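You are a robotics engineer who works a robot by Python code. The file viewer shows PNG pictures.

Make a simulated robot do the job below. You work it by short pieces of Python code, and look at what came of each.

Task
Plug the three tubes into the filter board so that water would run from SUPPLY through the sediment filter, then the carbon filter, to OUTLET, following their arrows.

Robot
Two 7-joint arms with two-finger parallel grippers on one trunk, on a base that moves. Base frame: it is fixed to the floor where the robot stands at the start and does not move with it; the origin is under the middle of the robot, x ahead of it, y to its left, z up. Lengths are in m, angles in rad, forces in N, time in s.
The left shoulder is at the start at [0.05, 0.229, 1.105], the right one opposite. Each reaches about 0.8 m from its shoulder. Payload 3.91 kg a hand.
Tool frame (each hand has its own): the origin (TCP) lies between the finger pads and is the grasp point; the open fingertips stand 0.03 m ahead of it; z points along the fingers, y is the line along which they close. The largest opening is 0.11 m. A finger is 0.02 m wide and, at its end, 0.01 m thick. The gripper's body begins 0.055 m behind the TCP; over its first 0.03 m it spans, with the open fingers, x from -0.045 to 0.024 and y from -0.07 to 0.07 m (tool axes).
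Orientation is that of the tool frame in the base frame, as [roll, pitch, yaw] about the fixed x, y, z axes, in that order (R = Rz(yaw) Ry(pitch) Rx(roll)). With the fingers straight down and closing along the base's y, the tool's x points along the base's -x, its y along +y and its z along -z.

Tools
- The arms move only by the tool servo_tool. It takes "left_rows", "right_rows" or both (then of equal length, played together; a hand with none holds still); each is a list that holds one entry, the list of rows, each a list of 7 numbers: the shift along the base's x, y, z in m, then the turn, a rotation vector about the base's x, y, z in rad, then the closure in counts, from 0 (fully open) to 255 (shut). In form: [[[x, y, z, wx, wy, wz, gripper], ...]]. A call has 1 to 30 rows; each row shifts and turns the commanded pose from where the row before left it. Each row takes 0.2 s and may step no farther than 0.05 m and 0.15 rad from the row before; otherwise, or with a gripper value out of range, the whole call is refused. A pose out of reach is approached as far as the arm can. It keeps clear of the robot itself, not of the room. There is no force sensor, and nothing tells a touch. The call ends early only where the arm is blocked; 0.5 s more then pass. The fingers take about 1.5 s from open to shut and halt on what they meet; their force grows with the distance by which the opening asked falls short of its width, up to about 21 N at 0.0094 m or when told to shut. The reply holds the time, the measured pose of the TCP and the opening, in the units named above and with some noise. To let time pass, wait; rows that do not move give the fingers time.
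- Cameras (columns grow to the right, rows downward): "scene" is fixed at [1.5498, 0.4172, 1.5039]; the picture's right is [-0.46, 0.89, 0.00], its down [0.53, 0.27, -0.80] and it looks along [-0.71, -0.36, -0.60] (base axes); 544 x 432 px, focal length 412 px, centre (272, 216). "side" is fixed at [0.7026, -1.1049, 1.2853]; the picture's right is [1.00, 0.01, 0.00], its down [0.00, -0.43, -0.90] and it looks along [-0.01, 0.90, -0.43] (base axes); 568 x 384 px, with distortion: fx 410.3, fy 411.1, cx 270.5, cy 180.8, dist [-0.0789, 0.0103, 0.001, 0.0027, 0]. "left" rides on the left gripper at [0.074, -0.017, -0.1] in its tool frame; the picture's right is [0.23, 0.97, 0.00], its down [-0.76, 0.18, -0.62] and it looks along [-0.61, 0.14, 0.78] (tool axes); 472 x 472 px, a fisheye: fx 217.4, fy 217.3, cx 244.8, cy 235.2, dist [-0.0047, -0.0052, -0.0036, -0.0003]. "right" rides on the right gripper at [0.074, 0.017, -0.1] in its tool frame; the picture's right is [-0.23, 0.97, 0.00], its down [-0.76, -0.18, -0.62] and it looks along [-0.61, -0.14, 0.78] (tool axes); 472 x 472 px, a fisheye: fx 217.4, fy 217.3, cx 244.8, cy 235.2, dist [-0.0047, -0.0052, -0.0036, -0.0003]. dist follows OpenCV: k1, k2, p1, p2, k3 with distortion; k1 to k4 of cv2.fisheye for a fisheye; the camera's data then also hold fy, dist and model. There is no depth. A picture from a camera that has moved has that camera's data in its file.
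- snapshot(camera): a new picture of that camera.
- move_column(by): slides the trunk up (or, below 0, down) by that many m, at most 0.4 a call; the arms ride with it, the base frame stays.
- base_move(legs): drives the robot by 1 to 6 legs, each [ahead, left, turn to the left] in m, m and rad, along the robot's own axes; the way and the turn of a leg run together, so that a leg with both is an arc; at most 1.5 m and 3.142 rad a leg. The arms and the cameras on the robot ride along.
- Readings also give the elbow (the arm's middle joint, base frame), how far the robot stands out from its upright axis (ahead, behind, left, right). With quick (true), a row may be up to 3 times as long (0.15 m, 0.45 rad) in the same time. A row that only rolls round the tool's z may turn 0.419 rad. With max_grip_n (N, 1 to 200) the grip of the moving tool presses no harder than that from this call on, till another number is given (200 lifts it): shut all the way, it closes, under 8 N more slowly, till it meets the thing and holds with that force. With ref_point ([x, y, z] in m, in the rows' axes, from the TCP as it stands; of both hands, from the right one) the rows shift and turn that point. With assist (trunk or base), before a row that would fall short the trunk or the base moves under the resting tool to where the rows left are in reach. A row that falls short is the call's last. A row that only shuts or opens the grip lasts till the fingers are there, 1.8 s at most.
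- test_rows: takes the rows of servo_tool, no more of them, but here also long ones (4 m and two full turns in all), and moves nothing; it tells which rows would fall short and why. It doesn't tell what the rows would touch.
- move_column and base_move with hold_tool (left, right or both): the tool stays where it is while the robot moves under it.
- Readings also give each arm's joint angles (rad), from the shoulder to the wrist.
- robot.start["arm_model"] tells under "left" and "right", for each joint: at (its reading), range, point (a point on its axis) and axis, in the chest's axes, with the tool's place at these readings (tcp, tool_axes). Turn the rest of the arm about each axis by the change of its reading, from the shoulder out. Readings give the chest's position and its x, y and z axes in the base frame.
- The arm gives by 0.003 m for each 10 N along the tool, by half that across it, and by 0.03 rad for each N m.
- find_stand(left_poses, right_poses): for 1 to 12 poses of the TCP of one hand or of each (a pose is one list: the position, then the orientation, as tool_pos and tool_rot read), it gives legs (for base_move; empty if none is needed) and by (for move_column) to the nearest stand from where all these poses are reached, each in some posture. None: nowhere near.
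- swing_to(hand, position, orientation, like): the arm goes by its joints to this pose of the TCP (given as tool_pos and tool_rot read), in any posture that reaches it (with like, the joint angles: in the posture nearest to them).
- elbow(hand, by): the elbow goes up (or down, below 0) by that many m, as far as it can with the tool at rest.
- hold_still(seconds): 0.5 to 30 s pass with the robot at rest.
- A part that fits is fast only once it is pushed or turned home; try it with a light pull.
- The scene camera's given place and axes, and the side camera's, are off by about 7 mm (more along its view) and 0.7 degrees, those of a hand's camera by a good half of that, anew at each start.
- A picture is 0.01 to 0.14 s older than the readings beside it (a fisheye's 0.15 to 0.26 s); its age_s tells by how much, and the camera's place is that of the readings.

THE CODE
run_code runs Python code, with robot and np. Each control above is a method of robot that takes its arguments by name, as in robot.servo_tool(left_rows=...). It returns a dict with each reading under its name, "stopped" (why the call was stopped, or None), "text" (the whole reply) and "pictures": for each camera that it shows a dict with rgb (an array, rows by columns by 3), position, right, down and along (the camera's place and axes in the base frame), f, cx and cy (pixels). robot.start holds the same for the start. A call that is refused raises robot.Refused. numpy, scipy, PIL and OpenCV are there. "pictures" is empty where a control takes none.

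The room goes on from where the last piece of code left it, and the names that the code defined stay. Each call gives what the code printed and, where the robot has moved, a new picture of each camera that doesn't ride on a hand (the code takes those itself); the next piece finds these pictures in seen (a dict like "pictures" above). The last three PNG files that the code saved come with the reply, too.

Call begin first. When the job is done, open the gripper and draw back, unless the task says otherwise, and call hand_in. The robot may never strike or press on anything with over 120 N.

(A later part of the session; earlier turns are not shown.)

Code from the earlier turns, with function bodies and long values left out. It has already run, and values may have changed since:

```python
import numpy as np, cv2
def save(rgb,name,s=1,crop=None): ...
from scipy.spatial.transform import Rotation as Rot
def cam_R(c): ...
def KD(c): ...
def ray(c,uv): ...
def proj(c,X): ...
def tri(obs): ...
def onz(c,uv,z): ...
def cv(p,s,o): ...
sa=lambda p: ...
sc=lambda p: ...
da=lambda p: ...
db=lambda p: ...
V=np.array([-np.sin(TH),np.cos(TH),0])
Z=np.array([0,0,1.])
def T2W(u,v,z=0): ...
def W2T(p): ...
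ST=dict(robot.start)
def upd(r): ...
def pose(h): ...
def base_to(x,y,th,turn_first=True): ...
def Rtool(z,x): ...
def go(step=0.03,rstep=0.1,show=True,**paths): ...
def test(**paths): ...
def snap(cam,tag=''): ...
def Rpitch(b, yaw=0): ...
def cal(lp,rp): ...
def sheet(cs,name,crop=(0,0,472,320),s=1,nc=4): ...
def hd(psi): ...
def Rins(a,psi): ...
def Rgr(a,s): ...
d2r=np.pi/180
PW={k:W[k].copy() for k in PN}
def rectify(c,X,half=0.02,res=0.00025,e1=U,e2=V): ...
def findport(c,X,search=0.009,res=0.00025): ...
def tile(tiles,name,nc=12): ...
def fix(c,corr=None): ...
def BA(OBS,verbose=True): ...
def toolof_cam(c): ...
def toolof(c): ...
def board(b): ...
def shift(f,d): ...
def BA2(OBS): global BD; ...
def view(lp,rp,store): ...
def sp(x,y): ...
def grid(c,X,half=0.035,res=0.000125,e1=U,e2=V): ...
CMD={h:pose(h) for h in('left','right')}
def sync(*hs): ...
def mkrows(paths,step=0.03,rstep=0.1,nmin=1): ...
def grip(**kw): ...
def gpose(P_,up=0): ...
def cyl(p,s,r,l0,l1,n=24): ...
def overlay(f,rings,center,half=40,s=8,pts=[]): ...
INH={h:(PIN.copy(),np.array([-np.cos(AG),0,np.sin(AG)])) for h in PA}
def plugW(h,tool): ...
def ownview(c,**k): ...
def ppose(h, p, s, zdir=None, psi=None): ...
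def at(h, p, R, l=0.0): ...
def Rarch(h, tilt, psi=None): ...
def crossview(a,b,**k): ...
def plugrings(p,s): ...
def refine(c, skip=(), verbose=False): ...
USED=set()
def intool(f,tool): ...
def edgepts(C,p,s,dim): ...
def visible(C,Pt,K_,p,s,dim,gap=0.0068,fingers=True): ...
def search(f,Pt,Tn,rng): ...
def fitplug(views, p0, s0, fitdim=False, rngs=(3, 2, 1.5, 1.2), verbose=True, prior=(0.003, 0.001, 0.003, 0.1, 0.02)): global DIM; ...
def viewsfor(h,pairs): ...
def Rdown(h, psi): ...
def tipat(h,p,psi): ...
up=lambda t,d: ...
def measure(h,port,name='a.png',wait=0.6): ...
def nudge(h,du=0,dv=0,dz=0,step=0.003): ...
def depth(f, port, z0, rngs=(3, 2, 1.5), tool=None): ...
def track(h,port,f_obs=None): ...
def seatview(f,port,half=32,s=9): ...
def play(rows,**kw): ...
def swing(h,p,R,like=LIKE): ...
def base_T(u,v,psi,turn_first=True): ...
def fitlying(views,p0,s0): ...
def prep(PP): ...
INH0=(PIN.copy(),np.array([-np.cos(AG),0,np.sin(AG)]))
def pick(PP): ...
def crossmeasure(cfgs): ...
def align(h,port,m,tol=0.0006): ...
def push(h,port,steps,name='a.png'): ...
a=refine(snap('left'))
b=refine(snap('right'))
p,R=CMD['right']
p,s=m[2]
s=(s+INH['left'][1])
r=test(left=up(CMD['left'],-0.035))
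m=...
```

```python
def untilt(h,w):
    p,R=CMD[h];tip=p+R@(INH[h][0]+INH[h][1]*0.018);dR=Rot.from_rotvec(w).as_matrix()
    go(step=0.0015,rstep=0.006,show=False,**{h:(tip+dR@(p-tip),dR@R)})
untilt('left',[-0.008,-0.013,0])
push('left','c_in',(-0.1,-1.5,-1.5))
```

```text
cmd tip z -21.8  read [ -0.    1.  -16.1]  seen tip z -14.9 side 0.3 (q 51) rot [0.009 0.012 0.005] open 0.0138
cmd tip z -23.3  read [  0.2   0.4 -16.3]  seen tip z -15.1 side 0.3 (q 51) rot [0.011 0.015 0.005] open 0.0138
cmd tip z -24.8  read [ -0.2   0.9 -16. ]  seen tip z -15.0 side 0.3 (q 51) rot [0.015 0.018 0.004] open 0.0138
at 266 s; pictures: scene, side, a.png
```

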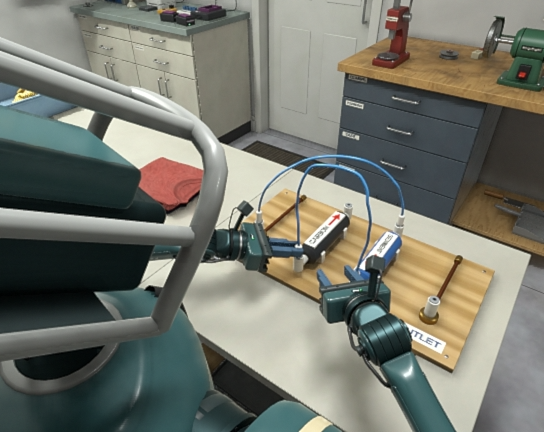

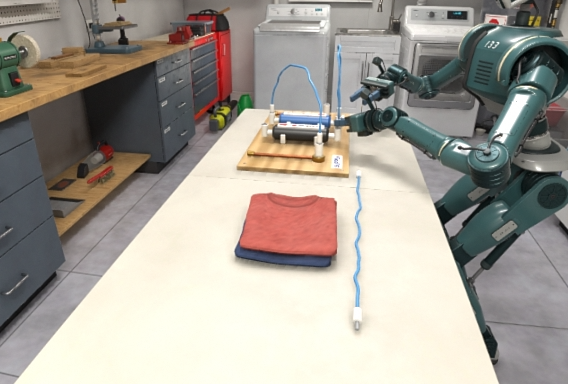

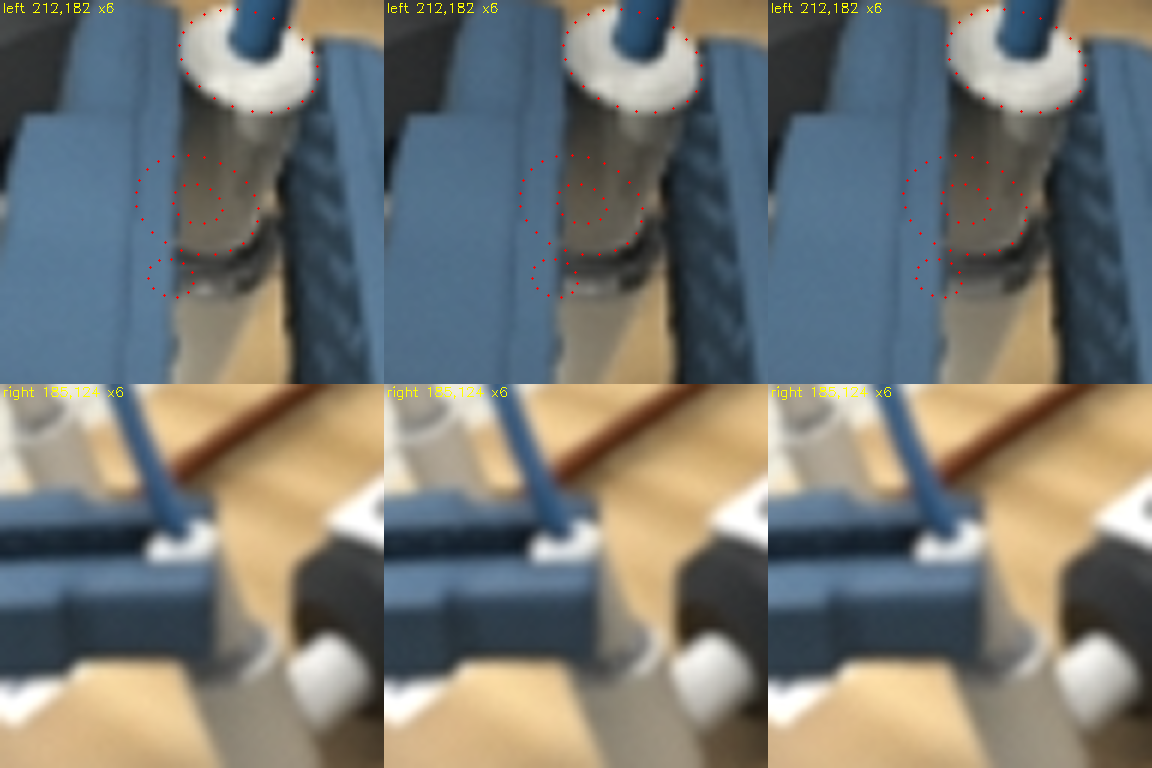

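```python
nudge('left',0,0,5,step=0.0015);untilt('left',[0.008,0.013,0])
push('left','c_in',(3,4,-3.5))
USED.add('c_in')
grip(left=0.045)
p,R=CMD['left']
go(step=0.01,left=(p-hd(138*d2r)*0.035+Z*0.006,R))
upd(robot.hold_still(seconds=0.6))
a=refine(snap('left'));b=refine(snap('right'))
print(depth(a,'c_in',0.0254),depth(b,'c_in',0.0254))
tile([seatview(a,'c_in'),seatview(b,'c_in')],'c.png',2)
```

```text
cmd tip z -16.8  read [  0.2   0.7 -15.9]  seen tip z -14.7 side -0.0 (q 50) rot [0.003 0.002 0.001] open 0.0138
cmd tip z -12.8  read [  0.6   0.7 -15.4]  seen tip z -15.0 side -0.6 (q 52) rot [-0.002 -0.006  0.001] open 0.0138
cmd tip z -16.3  read [  0.2   0.7 -15.9]  seen tip z -14.7 side -0.6 (q 54) rot [ 0.001 -0.001  0.001] open 0.0138
{'left': 0.0447}
left T [0.9223 0.2636 0.9034] err mm [-0.6 -0.   0.6] rot [ 0.001 -0.     0.001] q [ 0.57  0.91 -0.87  2.09 -2.59  0.45  0.49] open 0.0447
(np.float64(62.78525808058438), np.float64(0.025999999999999985), np.float64(-0.0003000000000000008)) (np.float64(38.33541051031103), np.float64(0.025799999999999983), np.float64(-8.673617379884035e-19))
at 274 s; pictures: scene, side, a.png, c.png
```

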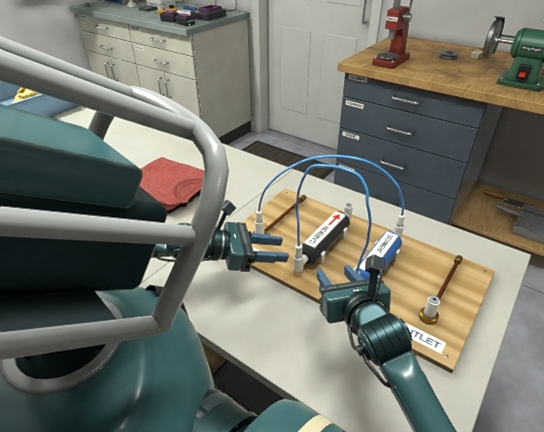

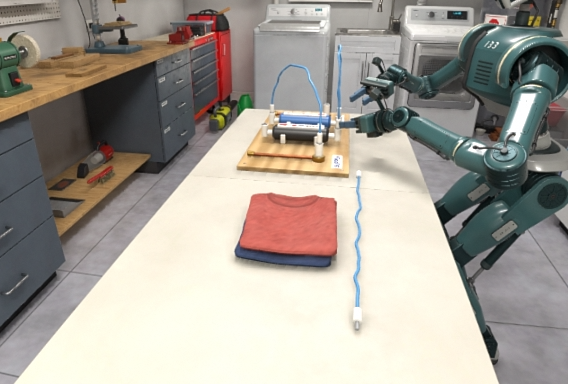

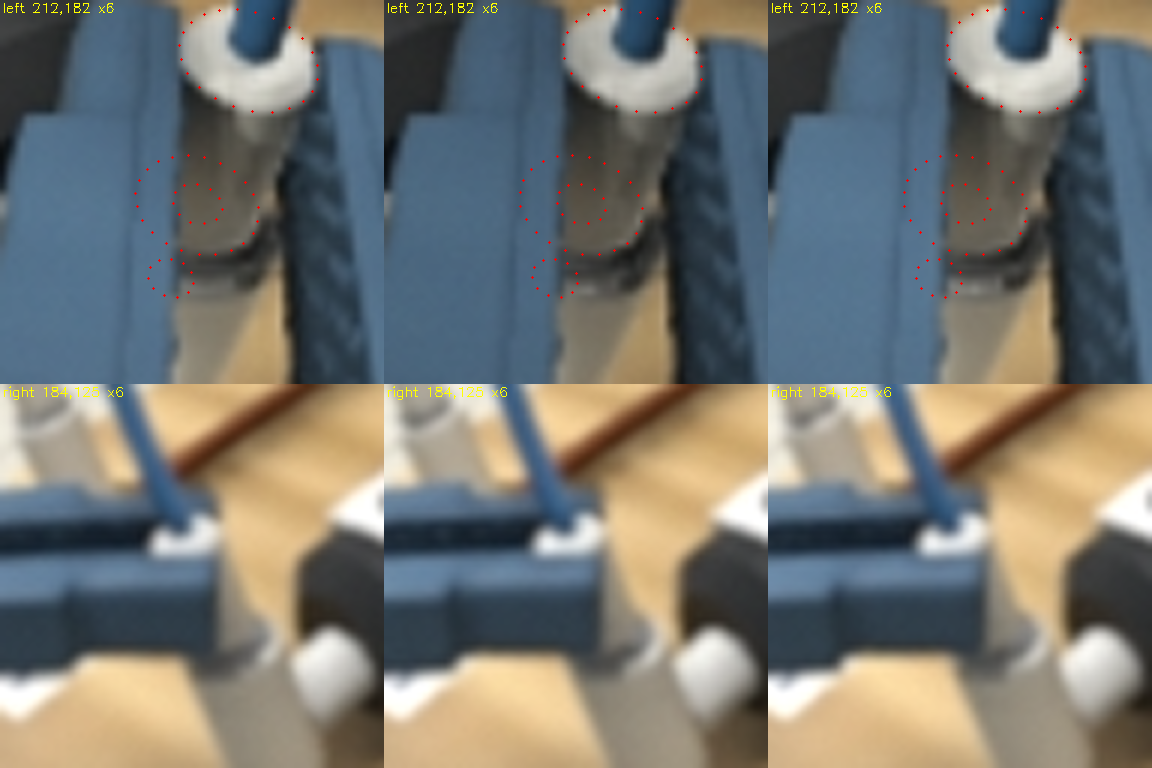

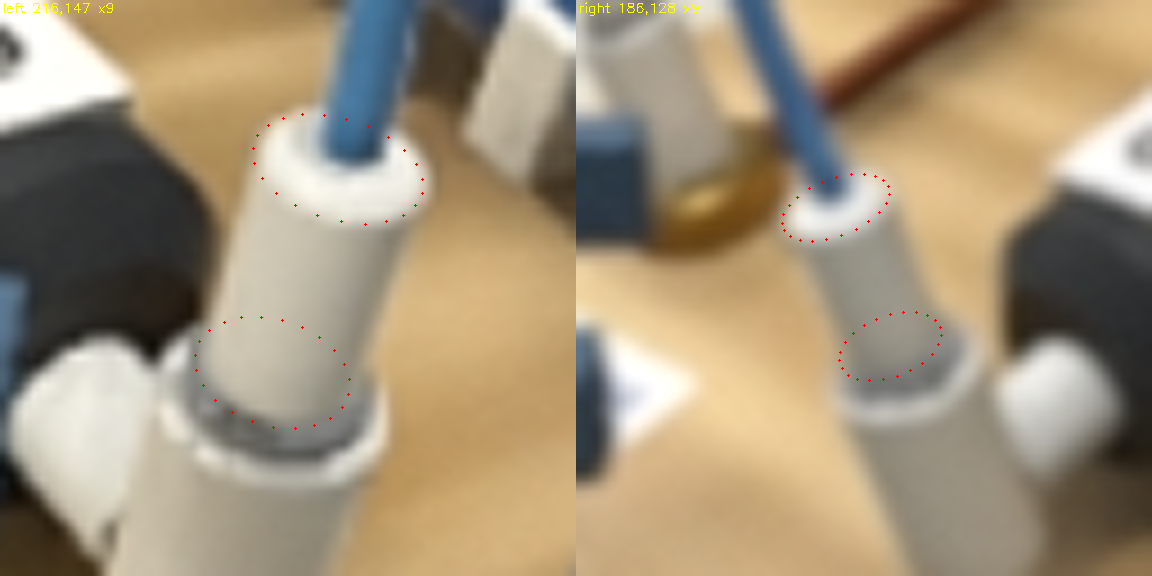

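```python
go(step=0.015,show=False,left=up(CMD['left'],0.04))
r=upd(robot.base_move(legs=[[-0.2,0,0]]));print(r['stopped'])
r=upd(robot.move_column(by=0.08));sync()
b=W2T(np.r_[ST['robot x, y, heading'][:2],0]);print(b)
swing('left',T2W(b[0]-0.40,b[1]-0.26,1.10),Rgr(0,-V))
swing('right',T2W(b[0]-0.40,b[1]+0.26,1.10),Rgr(0,V))
base_T(1.6,-0.19,np.pi)
base_T(1.41,-0.19,np.pi)
upd(robot.move_column(by=-0.08));sync()
```

```text
None
[1.6182 0.3737 0.    ]
left [1.2183 0.114  1.0995] [ 0.0001  0.0003 -0.0005] [1.62, 1.025, -1.246, 1.969, -1.401, 1.897, -0.588] [0.513, 0.295, 0.552, 0.507]
right [1.2189 0.6336 1.101 ] [ 0.0006 -0.0002  0.001 ] [1.613, 1.014, -1.234, 1.958, -1.4, 1.904, -0.599] [0.46, 0.295, 0.552, 0.55]
base [ 1.5919 -0.1926  0.    ] 3.116 None time: 290.3
base [ 1.4096 -0.1919  0.    ] 3.143 None time: 292.5
at 294 s; pictures: scene, side
```

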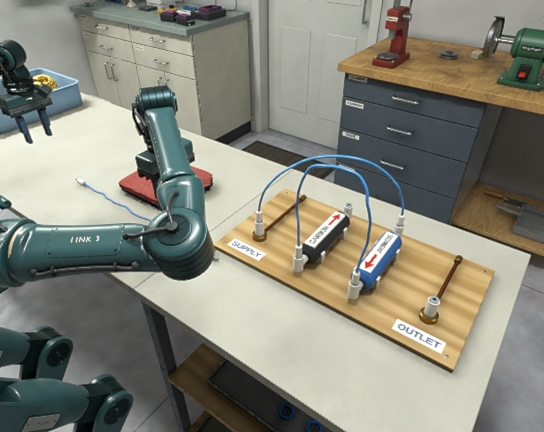

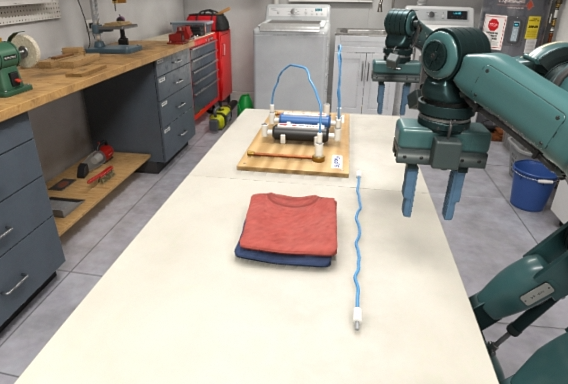

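```python
grip(left=0.036,right=0.03)
PB={'left':(T2W(0.932,-0.475,0.808),T2W(-0.02,-1)),'right':(T2W(0.945,0.087,0.808),T2W(0.02,1))}
go(**{h:[gpose(PB[h],0.15),gpose(PB[h],0.06)] for h in PB})
upd(robot.hold_still(seconds=0.6))
a=fix(snap('left'));b=fix(snap('right'))
tile([grid(a,PB['left'][0],0.045),grid(b,PB['right'][0],0.045)],'a.png',2)
sheet([a,b],'b.png',(0,0,472,320),2,2)
```

```text
{'left': 0.0356, 'right': 0.0307}
left T [ 0.9328 -0.4655  0.8939] err mm [ 0.5 -0.4  0.7] rot [-0.001 -0.001  0.002] q [ 1.66  0.8  -1.78  1.72 -1.72  1.67 -0.67] open 0.0356
right T [0.9472 0.077  0.8932] err mm [ 2.3 -0.6 -0. ] rot [-0.001  0.003  0.006] q [ 1.7   0.81 -1.83  1.78 -1.69  1.66 -0.59] open 0.0307
at 298 s; pictures: scene, side, a.png, b.png
```

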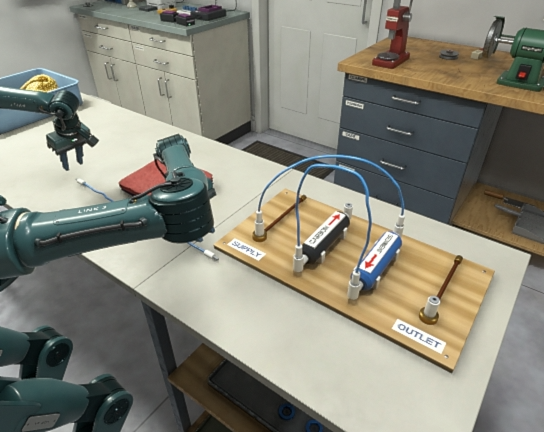

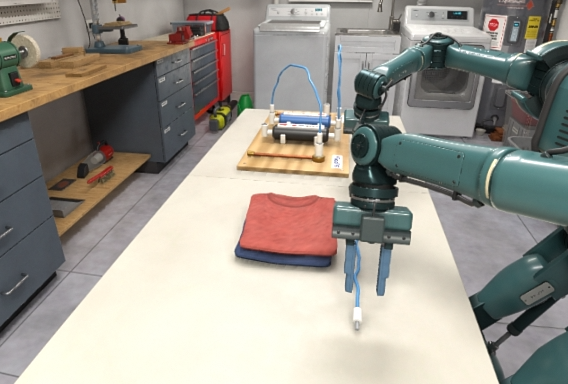

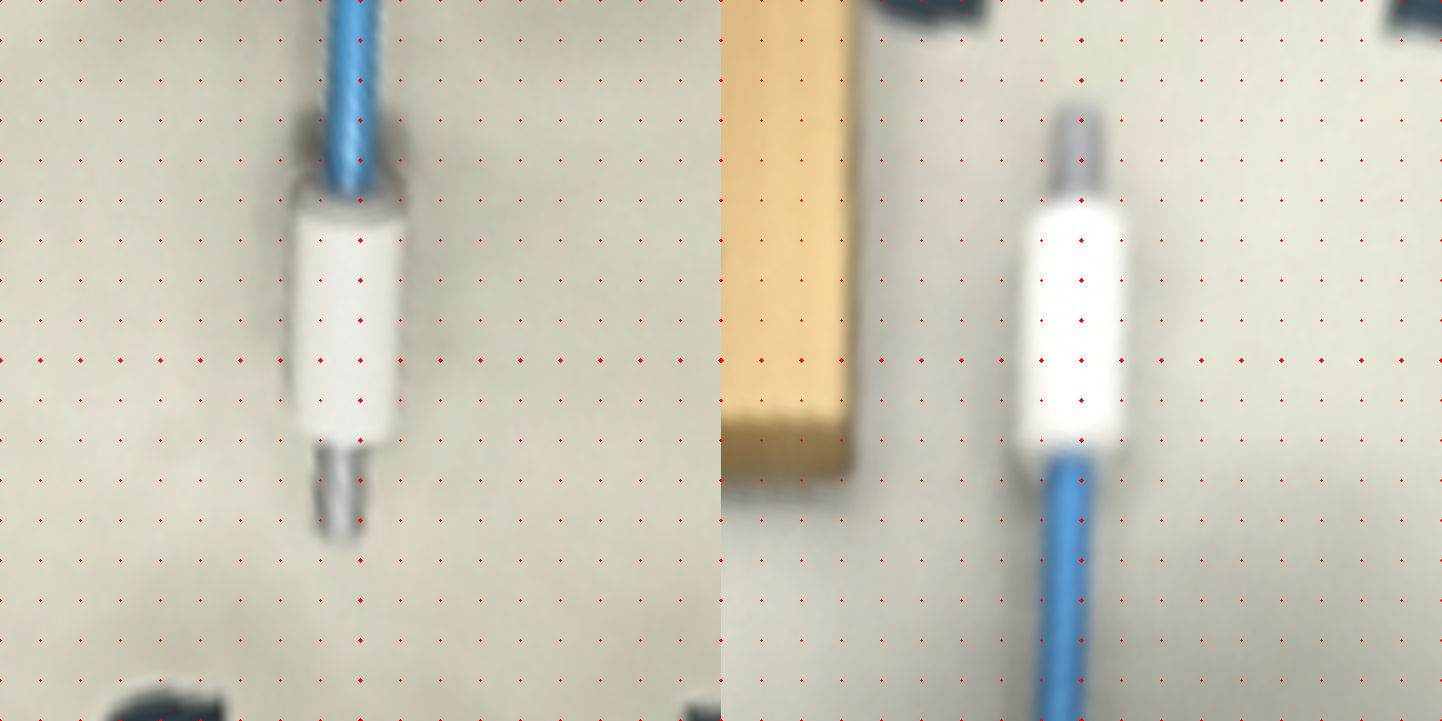

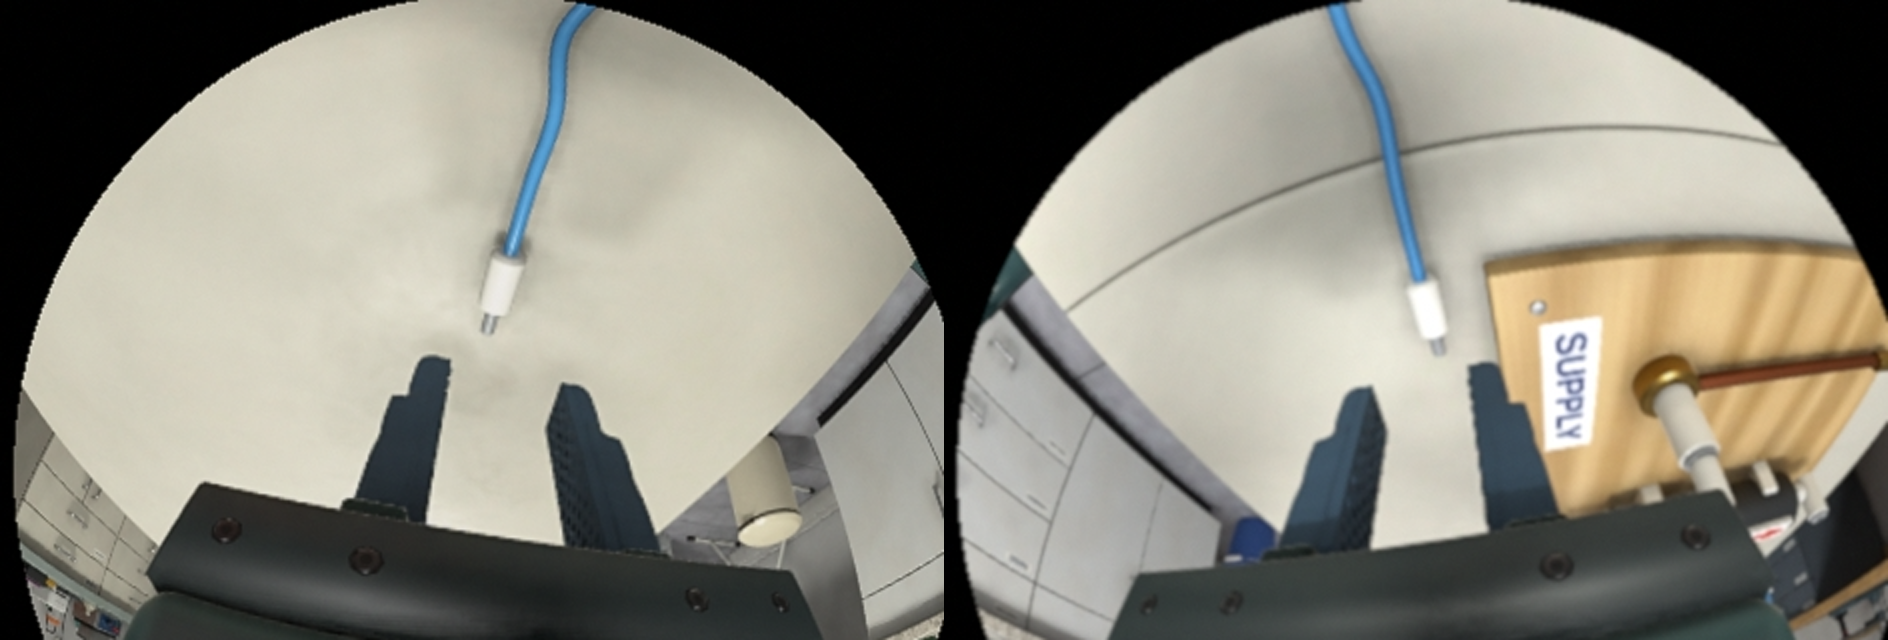

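```python
grip(right=0.026)
PB={'left':(T2W(0.9305,-0.4665,0.8078),T2W(-0.03,-1)),'right':(T2W(0.9439,0.0884,0.8065),T2W(0.025,1))}
prep(PB)
```

```text
{'right': 0.0258}
left offset [1.1 0.5 0.2] [1.1 1.  0.5]
plug [ 0.9303 -0.4651  0.8081] [-0.0299 -0.9996  0.    ] shifts [ 0.5  1.4  0.3  1.5 -0.2  0.4 -0.2  1.3  0.   1.1 -0.7  0.1]
right offset [ 1.3 -2.2 -0.1] [1.2 0.5 0.6]
plug [0.9445 0.0916 0.8048] [0.0203 0.9998 0.    ] shifts [ 0.1 -0.3 -0.2 -1.1  0.5 -1.6 -0.6  0.6  0.5 -0.  -0.5 -0.1]
at 305 s; pictures: scene, side, a.png
```

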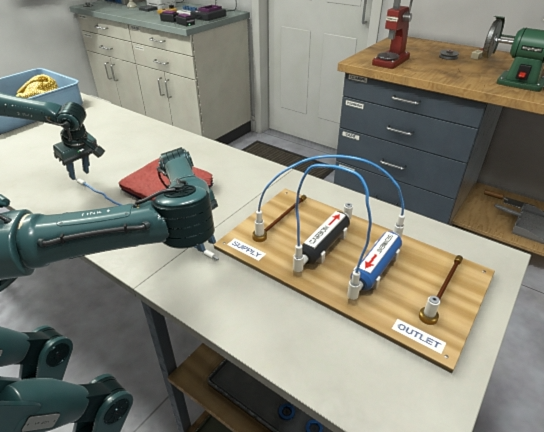

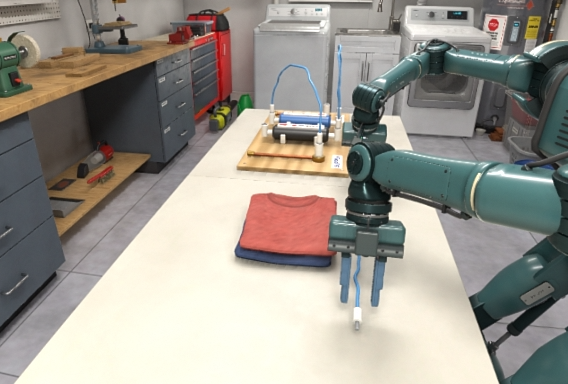

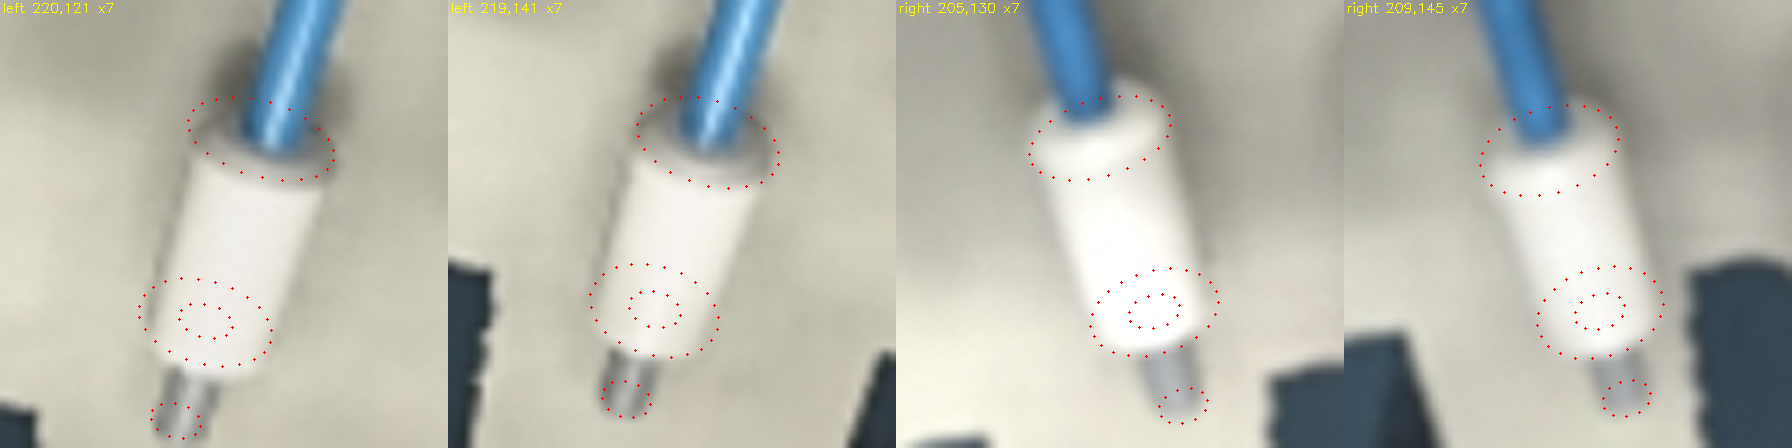

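```python
PB['left']=(T2W(0.9303,-0.4663,0.8074),PB['left'][1]);PB['right']=(T2W(0.9446,0.0897,0.8063),PB['right'][1])
for h in PB: INH[h]=(INH0[0].copy(),INH0[1].copy())
for upz in(0.016,0.006):
    go(step=0.004,show=False,**{h:gpose(PB[h],upz) for h in PB});upd(robot.hold_still(seconds=0.6))
    ims=[]
    for h in PB:
        f=fix(snap(h));print(h,np.round(W2T(f['tool'][0]-CMD[h][0])*1e3,1));ims.append(overlay(f,plugrings(*PB[h]),PB[h][0],half=36,s=8))
        e=f['tool'][0]-CMD[h][0]; e[2]=0; CMD[h]=(CMD[h][0]+0.6*e,CMD[h][1])
tile(ims,'b.png',2)
```

```text
left [ 1.5 -0.6 -0.9]
right [-0.4 -0.6  1.1]
left [ 0.5 -0.9  0.3]
right [ 0.1  0.  -0. ]
at 309 s; pictures: scene, side, b.png
```

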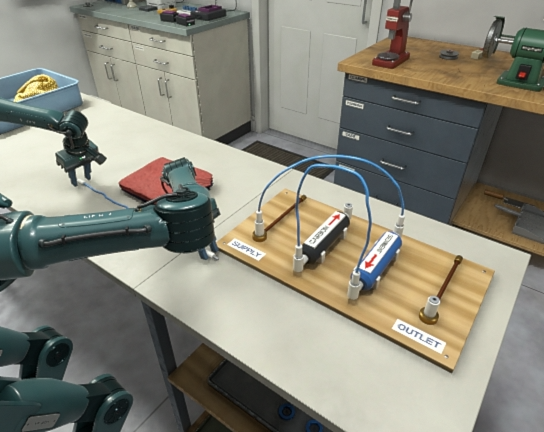

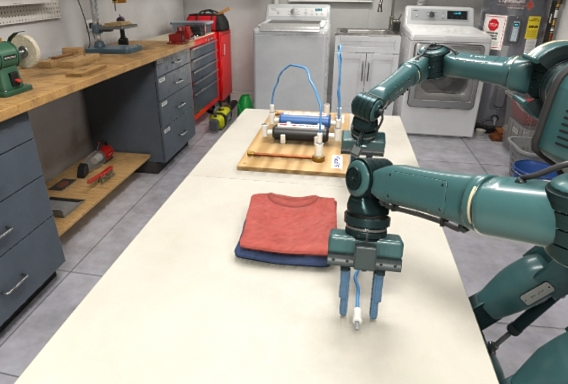

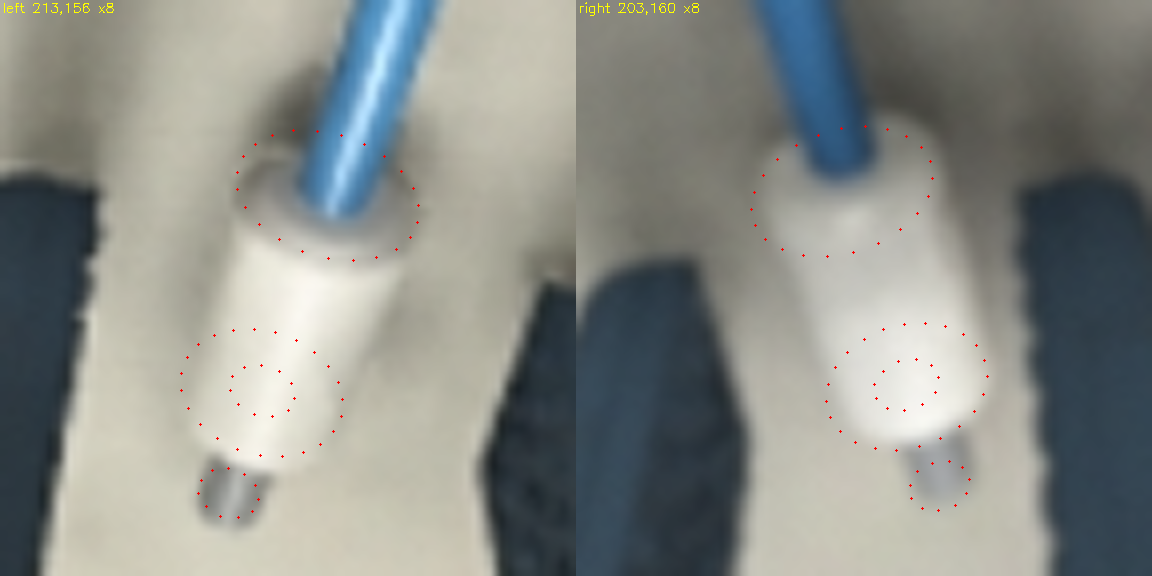

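```python
PB['left']=(PB['left'][0]-V*0.0005,PB['left'][1]);PB['right']=(PB['right'][0]-V*0.0015,PB['right'][1])
go(step=0.002,**{h:gpose(PB[h],0.0) for h in PB})
upd(robot.hold_still(seconds=0.5))
a0=snap('left');b0=snap('right')
grip(left=0.019,right=0.019);grip(left=0,right=0)
upd(robot.hold_still(seconds=0.7))
a=snap('left');b=snap('right');print(ST['left_opening'],ST['right_opening'])
tile([ownview(c,half=34,s=7) for c in(a0,b0,a,b)],'a.png',4)
```

```text
left T [ 0.93   -0.4561  0.8324] err mm [-0.4  1.  -0.2] rot [-0.003 -0.001  0.005] q [ 1.54  0.75 -1.81  1.67 -1.81  1.56 -0.64] open 0.0356
right T [0.9453 0.0794 0.8326] err mm [1.  0.8 1.1] rot [-0.001  0.002  0.006] q [ 1.58  0.79 -1.86  1.73 -1.79  1.55 -0.58] open 0.0258
{'left': 0.0184, 'right': 0.019}
{'left': 0.0136, 'right': 0.0136}
0.0136 0.0136
at 312 s; pictures: scene, side, a.png
```

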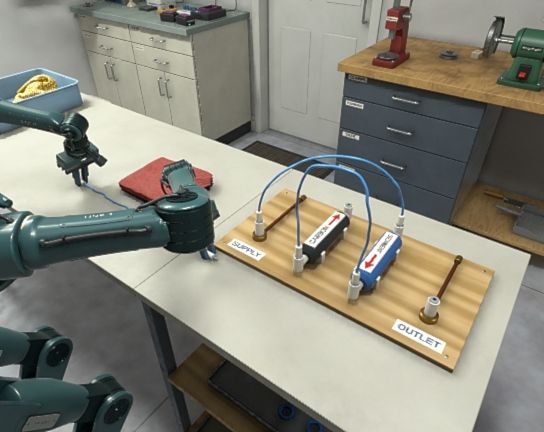

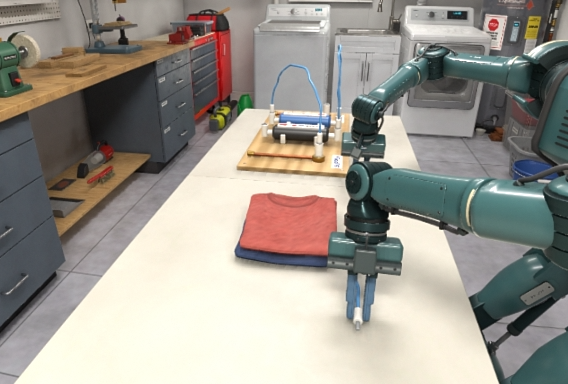

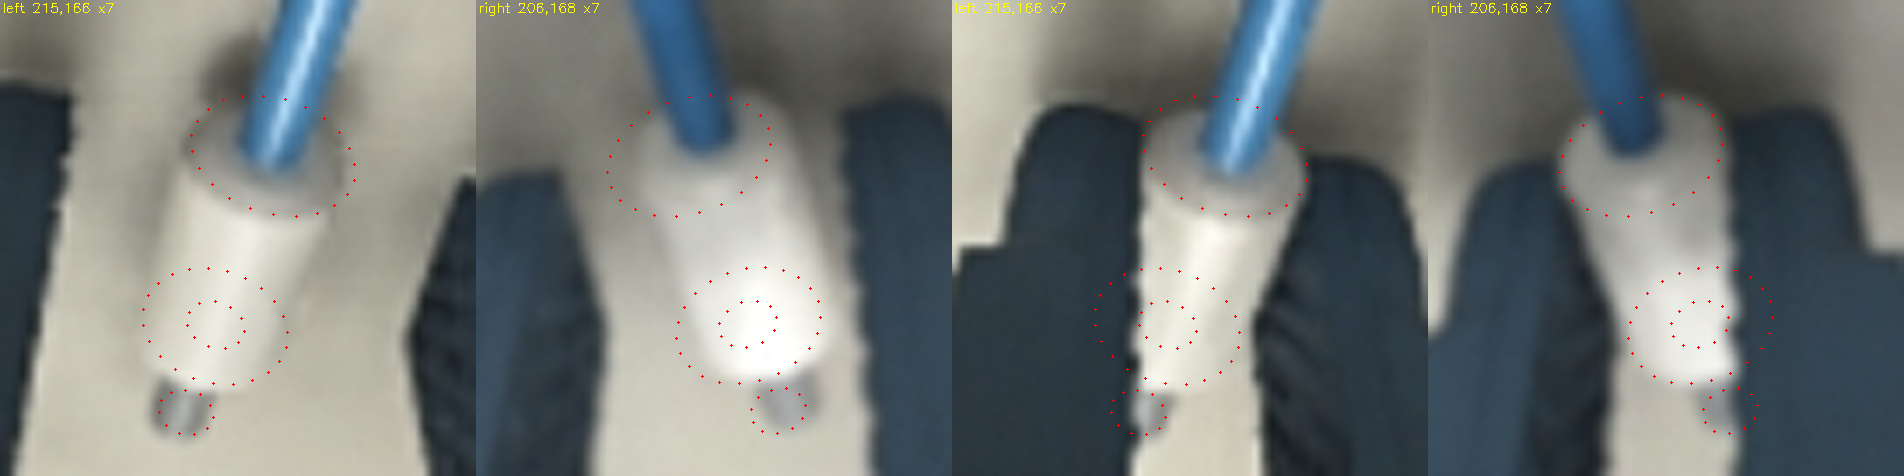

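```python
pl,pr_=88.5*d2r,-91*d2r
go(step=0.01,left=at('left',T2W(0.932,-0.462,0.86),Rarch('left',0,pl)),right=at('right',T2W(0.947,0.083,0.86),Rarch('right',0,pr_)))
go(step=0.02,rstep=0.08,left=[at('left',T2W(0.99,-0.445,0.97),Rarch('left',0.4,pl)),at('left',T2W(1.01,-0.43,1.02),Rarch('left',0.9,92*d2r)),at('left',T2W(1.0,-0.365,1.05),Rarch('left',np.pi/2,107*d2r))],
   right=[at('right',T2W(0.995,0.065,0.97),Rarch('right',0.4,pr_)),at('right',T2W(1.01,0.05,1.02),Rarch('right',0.9,-92*d2r)),at('right',T2W(1.0,-0.02,1.05),Rarch('right',np.pi/2,-107*d2r))])
r=upd(robot.base_move(legs=[[-0.25,0,0]]));print(r['stopped'],ST['stands out'],W2T(np.r_[ST['robot x, y, heading'][:2],0]));sync()
a=snap('left');b=snap('right')
tile([ownview(c,half=34,s=7) for c in(a,b)],'a.png',2)
```

```text
left T [ 0.9323 -0.4521  0.8854] err mm [0.1 0.1 0.2] rot [-0.001 -0.002 -0.001] q [ 1.62  0.77 -1.77  1.72 -1.74  1.66 -0.64] open 0.0136
right T [0.9472 0.0735 0.8862] err mm [0.5 0.2 1. ] rot [-0.001  0.002  0.003] q [ 1.66  0.8  -1.81  1.77 -1.72  1.64 -0.58] open 0.0136
left T [ 1.0072 -0.3893  1.0586] err mm [-0.2 -0.2 -1.2] rot [ 0.006 -0.005  0.002] q [ 1.4   1.47 -1.33  2.12 -0.55  0.72 -1.07] open 0.0136
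right T [1.0072 0.0046 1.0589] err mm [-0.   0.5 -0.9] rot [-0.     0.002 -0.004] q [ 1.46  1.47 -1.39  2.12 -0.55  0.72 -1.07] open 0.0136
None [0.444, 0.295, 0.598, 0.598] [ 1.6557 -0.194   0.    ]
at 322 s; pictures: scene, side, a.png
```

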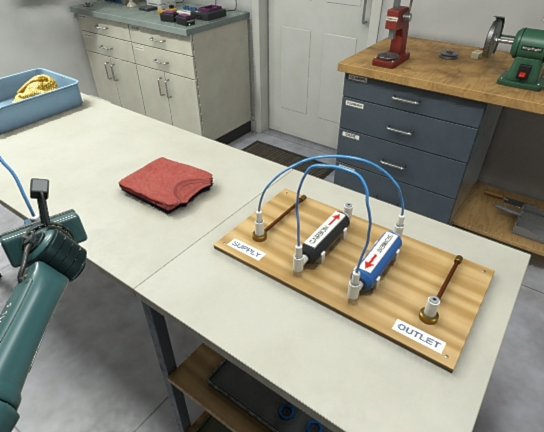

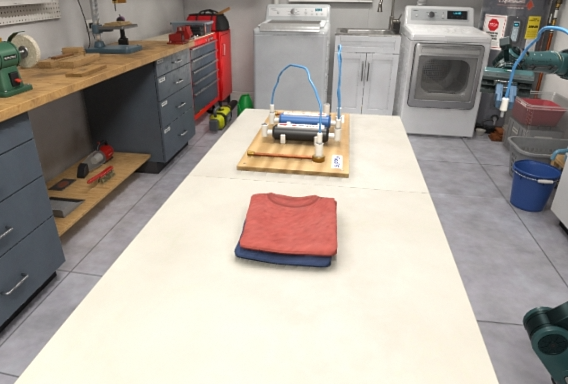

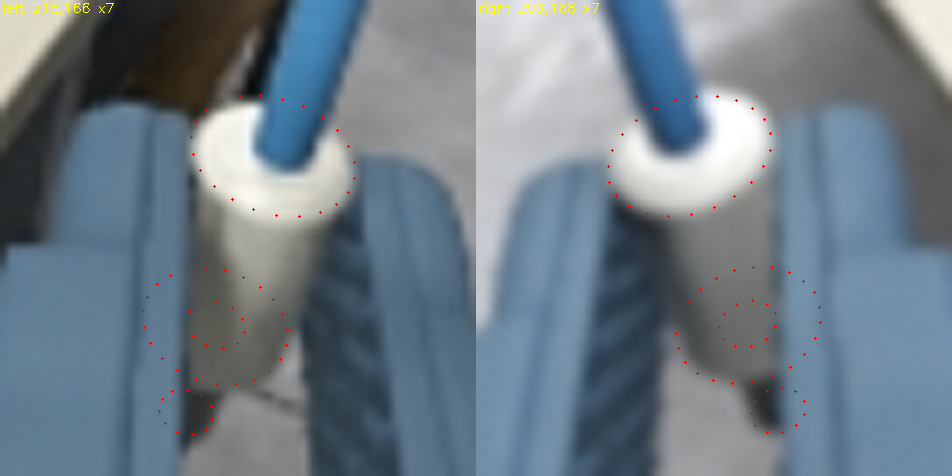

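```python
base_T(1.6,0.7,np.pi)
base_T(1.53,1.52,np.pi)
base_T(0.8,1.55,np.pi)
r=upd(robot.base_move(legs=[[0,0,3.1]]));print(r['stopped'],ST['robot x, y, heading'])
base_T(0.03,1.5,0)
base_T(0.02,0.42,0)
a=snap('left');b=snap('right')
tile([ownview(c,half=34,s=7) for c in(a,b)],'a.png',2)
sheet([a,b],'b.png',(0,0,472,320),2,2)
```

```text
base [1.598 0.698 0.   ] 3.146 None time: 329.8
base [1.5209 1.4982 0.    ] 3.163 None time: 337.2
base [0.7904 1.548  0.    ] 3.145 None time: 341.6
None [1.0341, 1.399, -0.203]
base [0.0374 1.5066 0.    ] -0.002 None time: 353.6
base [-0.0037  0.4384  0.    ] -0.026 None time: 363.3
at 363 s; pictures: scene, side, a.png, b.png
```

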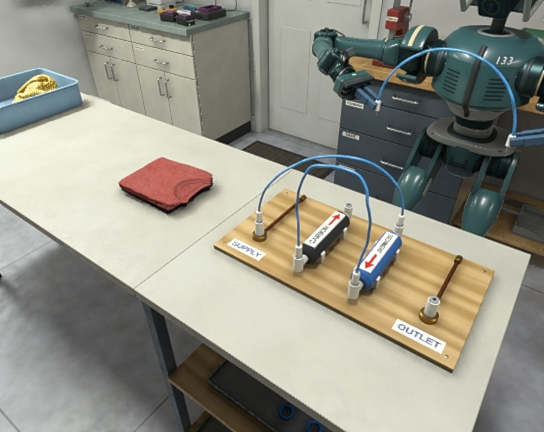

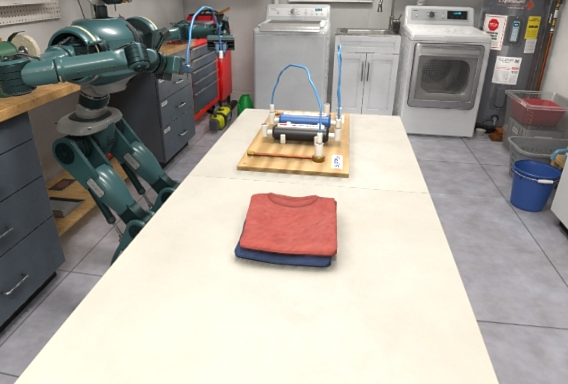

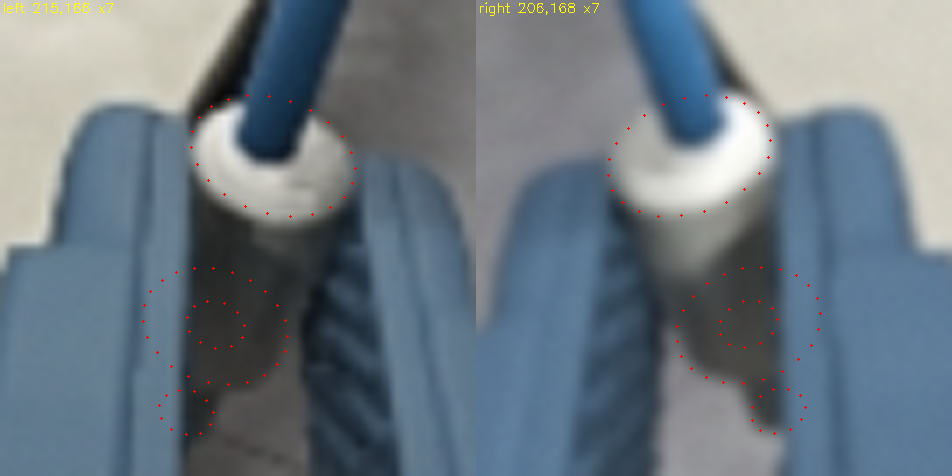

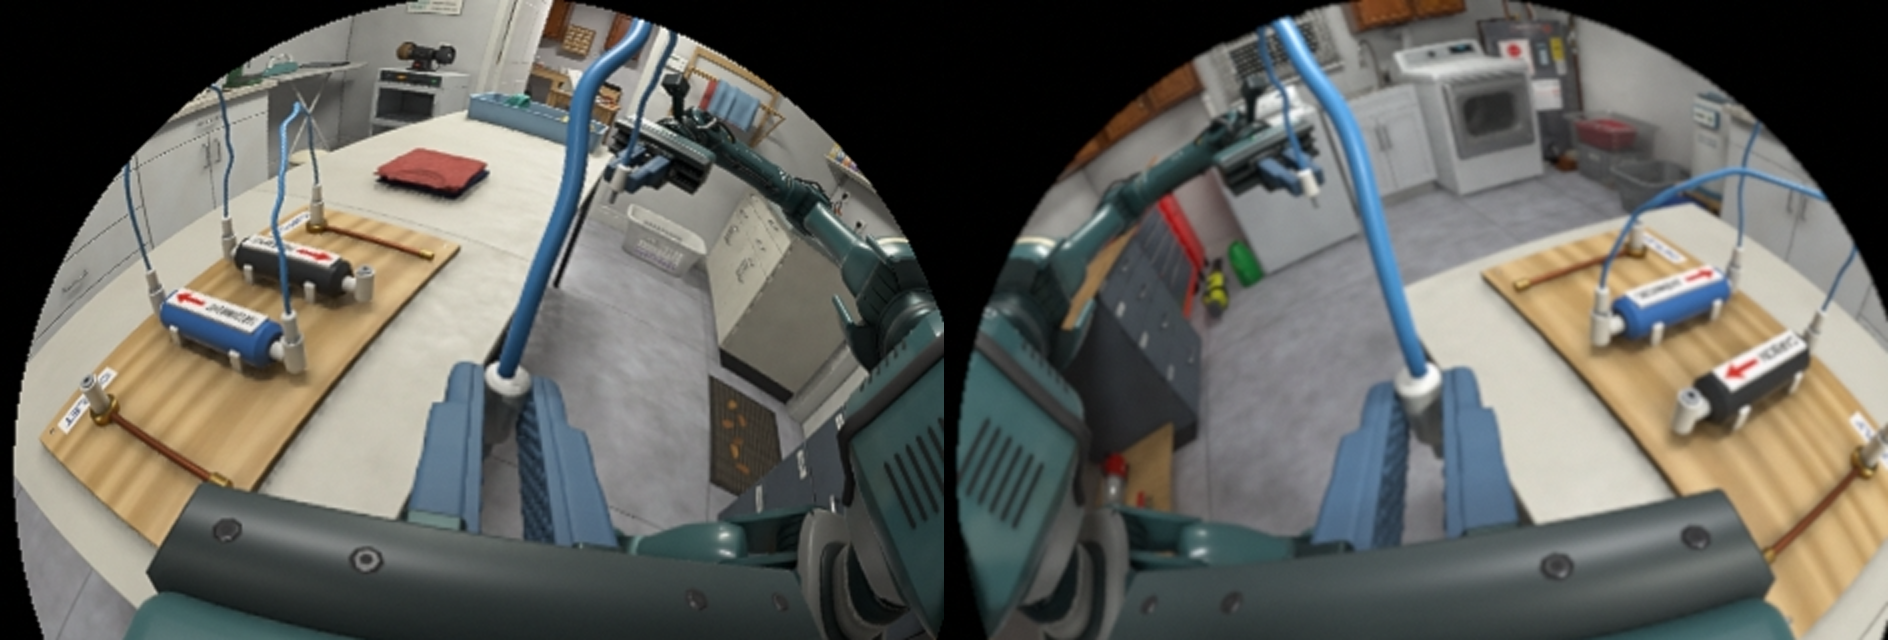

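```python
base_T(0.08,0.37,0)
prs=crossmeasure([((T2W(0.55,0.44,1.0),-55),(T2W(0.55,0.30,1.0),55)),((T2W(0.55,0.43,0.99),-45),(T2W(0.55,0.31,0.96),62)),((T2W(0.55,0.43,0.96),-60),(T2W(0.55,0.31,0.99),45))])
TT=[]
for h in('left','right'):
    p,s,t=fitplug(viewsfor(h,prs),*INH[h]);INH[h]=(p,s);TT+=t
tile(TT,'a.png',4)
```

```text
base [0.079  0.3687 0.    ] -0.002 None time: 365.1
[ 1.45  1.12 -1.54  2.24 -2.15  0.32  0.52] [ 1.5   1.11 -1.6   2.23 -2.15  0.3   0.53]
left ['outlet'] shift mm [-0.13 -0.1  -0.18] res [0.03 0.01]
right ['c_out'] shift mm [0.5  0.4  0.43] res [-0.   -0.06]
[ 1.18  1.04 -1.31  2.33 -2.64  0.61  0.93] [ 1.66  1.04 -1.92  2.13 -1.85  0.06  0.17]
left ['outlet'] shift mm [-0.11 -0.09 -0.18] res [0.02 0.01]
right ['c_out'] shift mm [0.83 0.26 0.62] res [ 0.02 -0.06]
[ 1.52  1.07 -1.77  2.15 -2.09  0.13  0.37] [ 1.11  1.01 -1.23  2.33 -2.6   0.63  0.86]
left ['c_out'] shift mm [-0.61  0.1  -0.38] res [0.03 0.05]
right ['c_out'] shift mm [-0.14  0.9   0.09] res [-0.06 -0.01]
left [[-0.2, -2.5, 0.8], [0.3, -2.0, -0.2], [1.0, -1.0, 0.6]]
right [[1.1, -1.6, 1.9], [0.3, -0.3, 0.5], [-0.3, -1.0, 0.9]]
centre [-2.66 -0.06 26.97] tip [-30.03  -0.07  35.25] angle 16.8 -0.0 dim [ 7.6  12.7   3.05 28.6 ] shifts [ 0.  -0.  -0.4 -0.9 -0.  -0.  -0.3 -0.   0.   0.  -0.4 -0.8] n [17, 46, 17, 41, 17, 41]
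centre [-1.36  0.29 26.77] tip [-28.72   0.5   35.08] angle 16.9 0.4 dim [ 7.6  12.7   3.05 28.6 ] shifts [-0.   0.   1.  -0.4  0.  -0.   1.3 -0.9 -0.   0.   0.7 -0. ] n [22, 53, 22, 52, 20, 52]
at 372 s; pictures: scene, side, a.png
```

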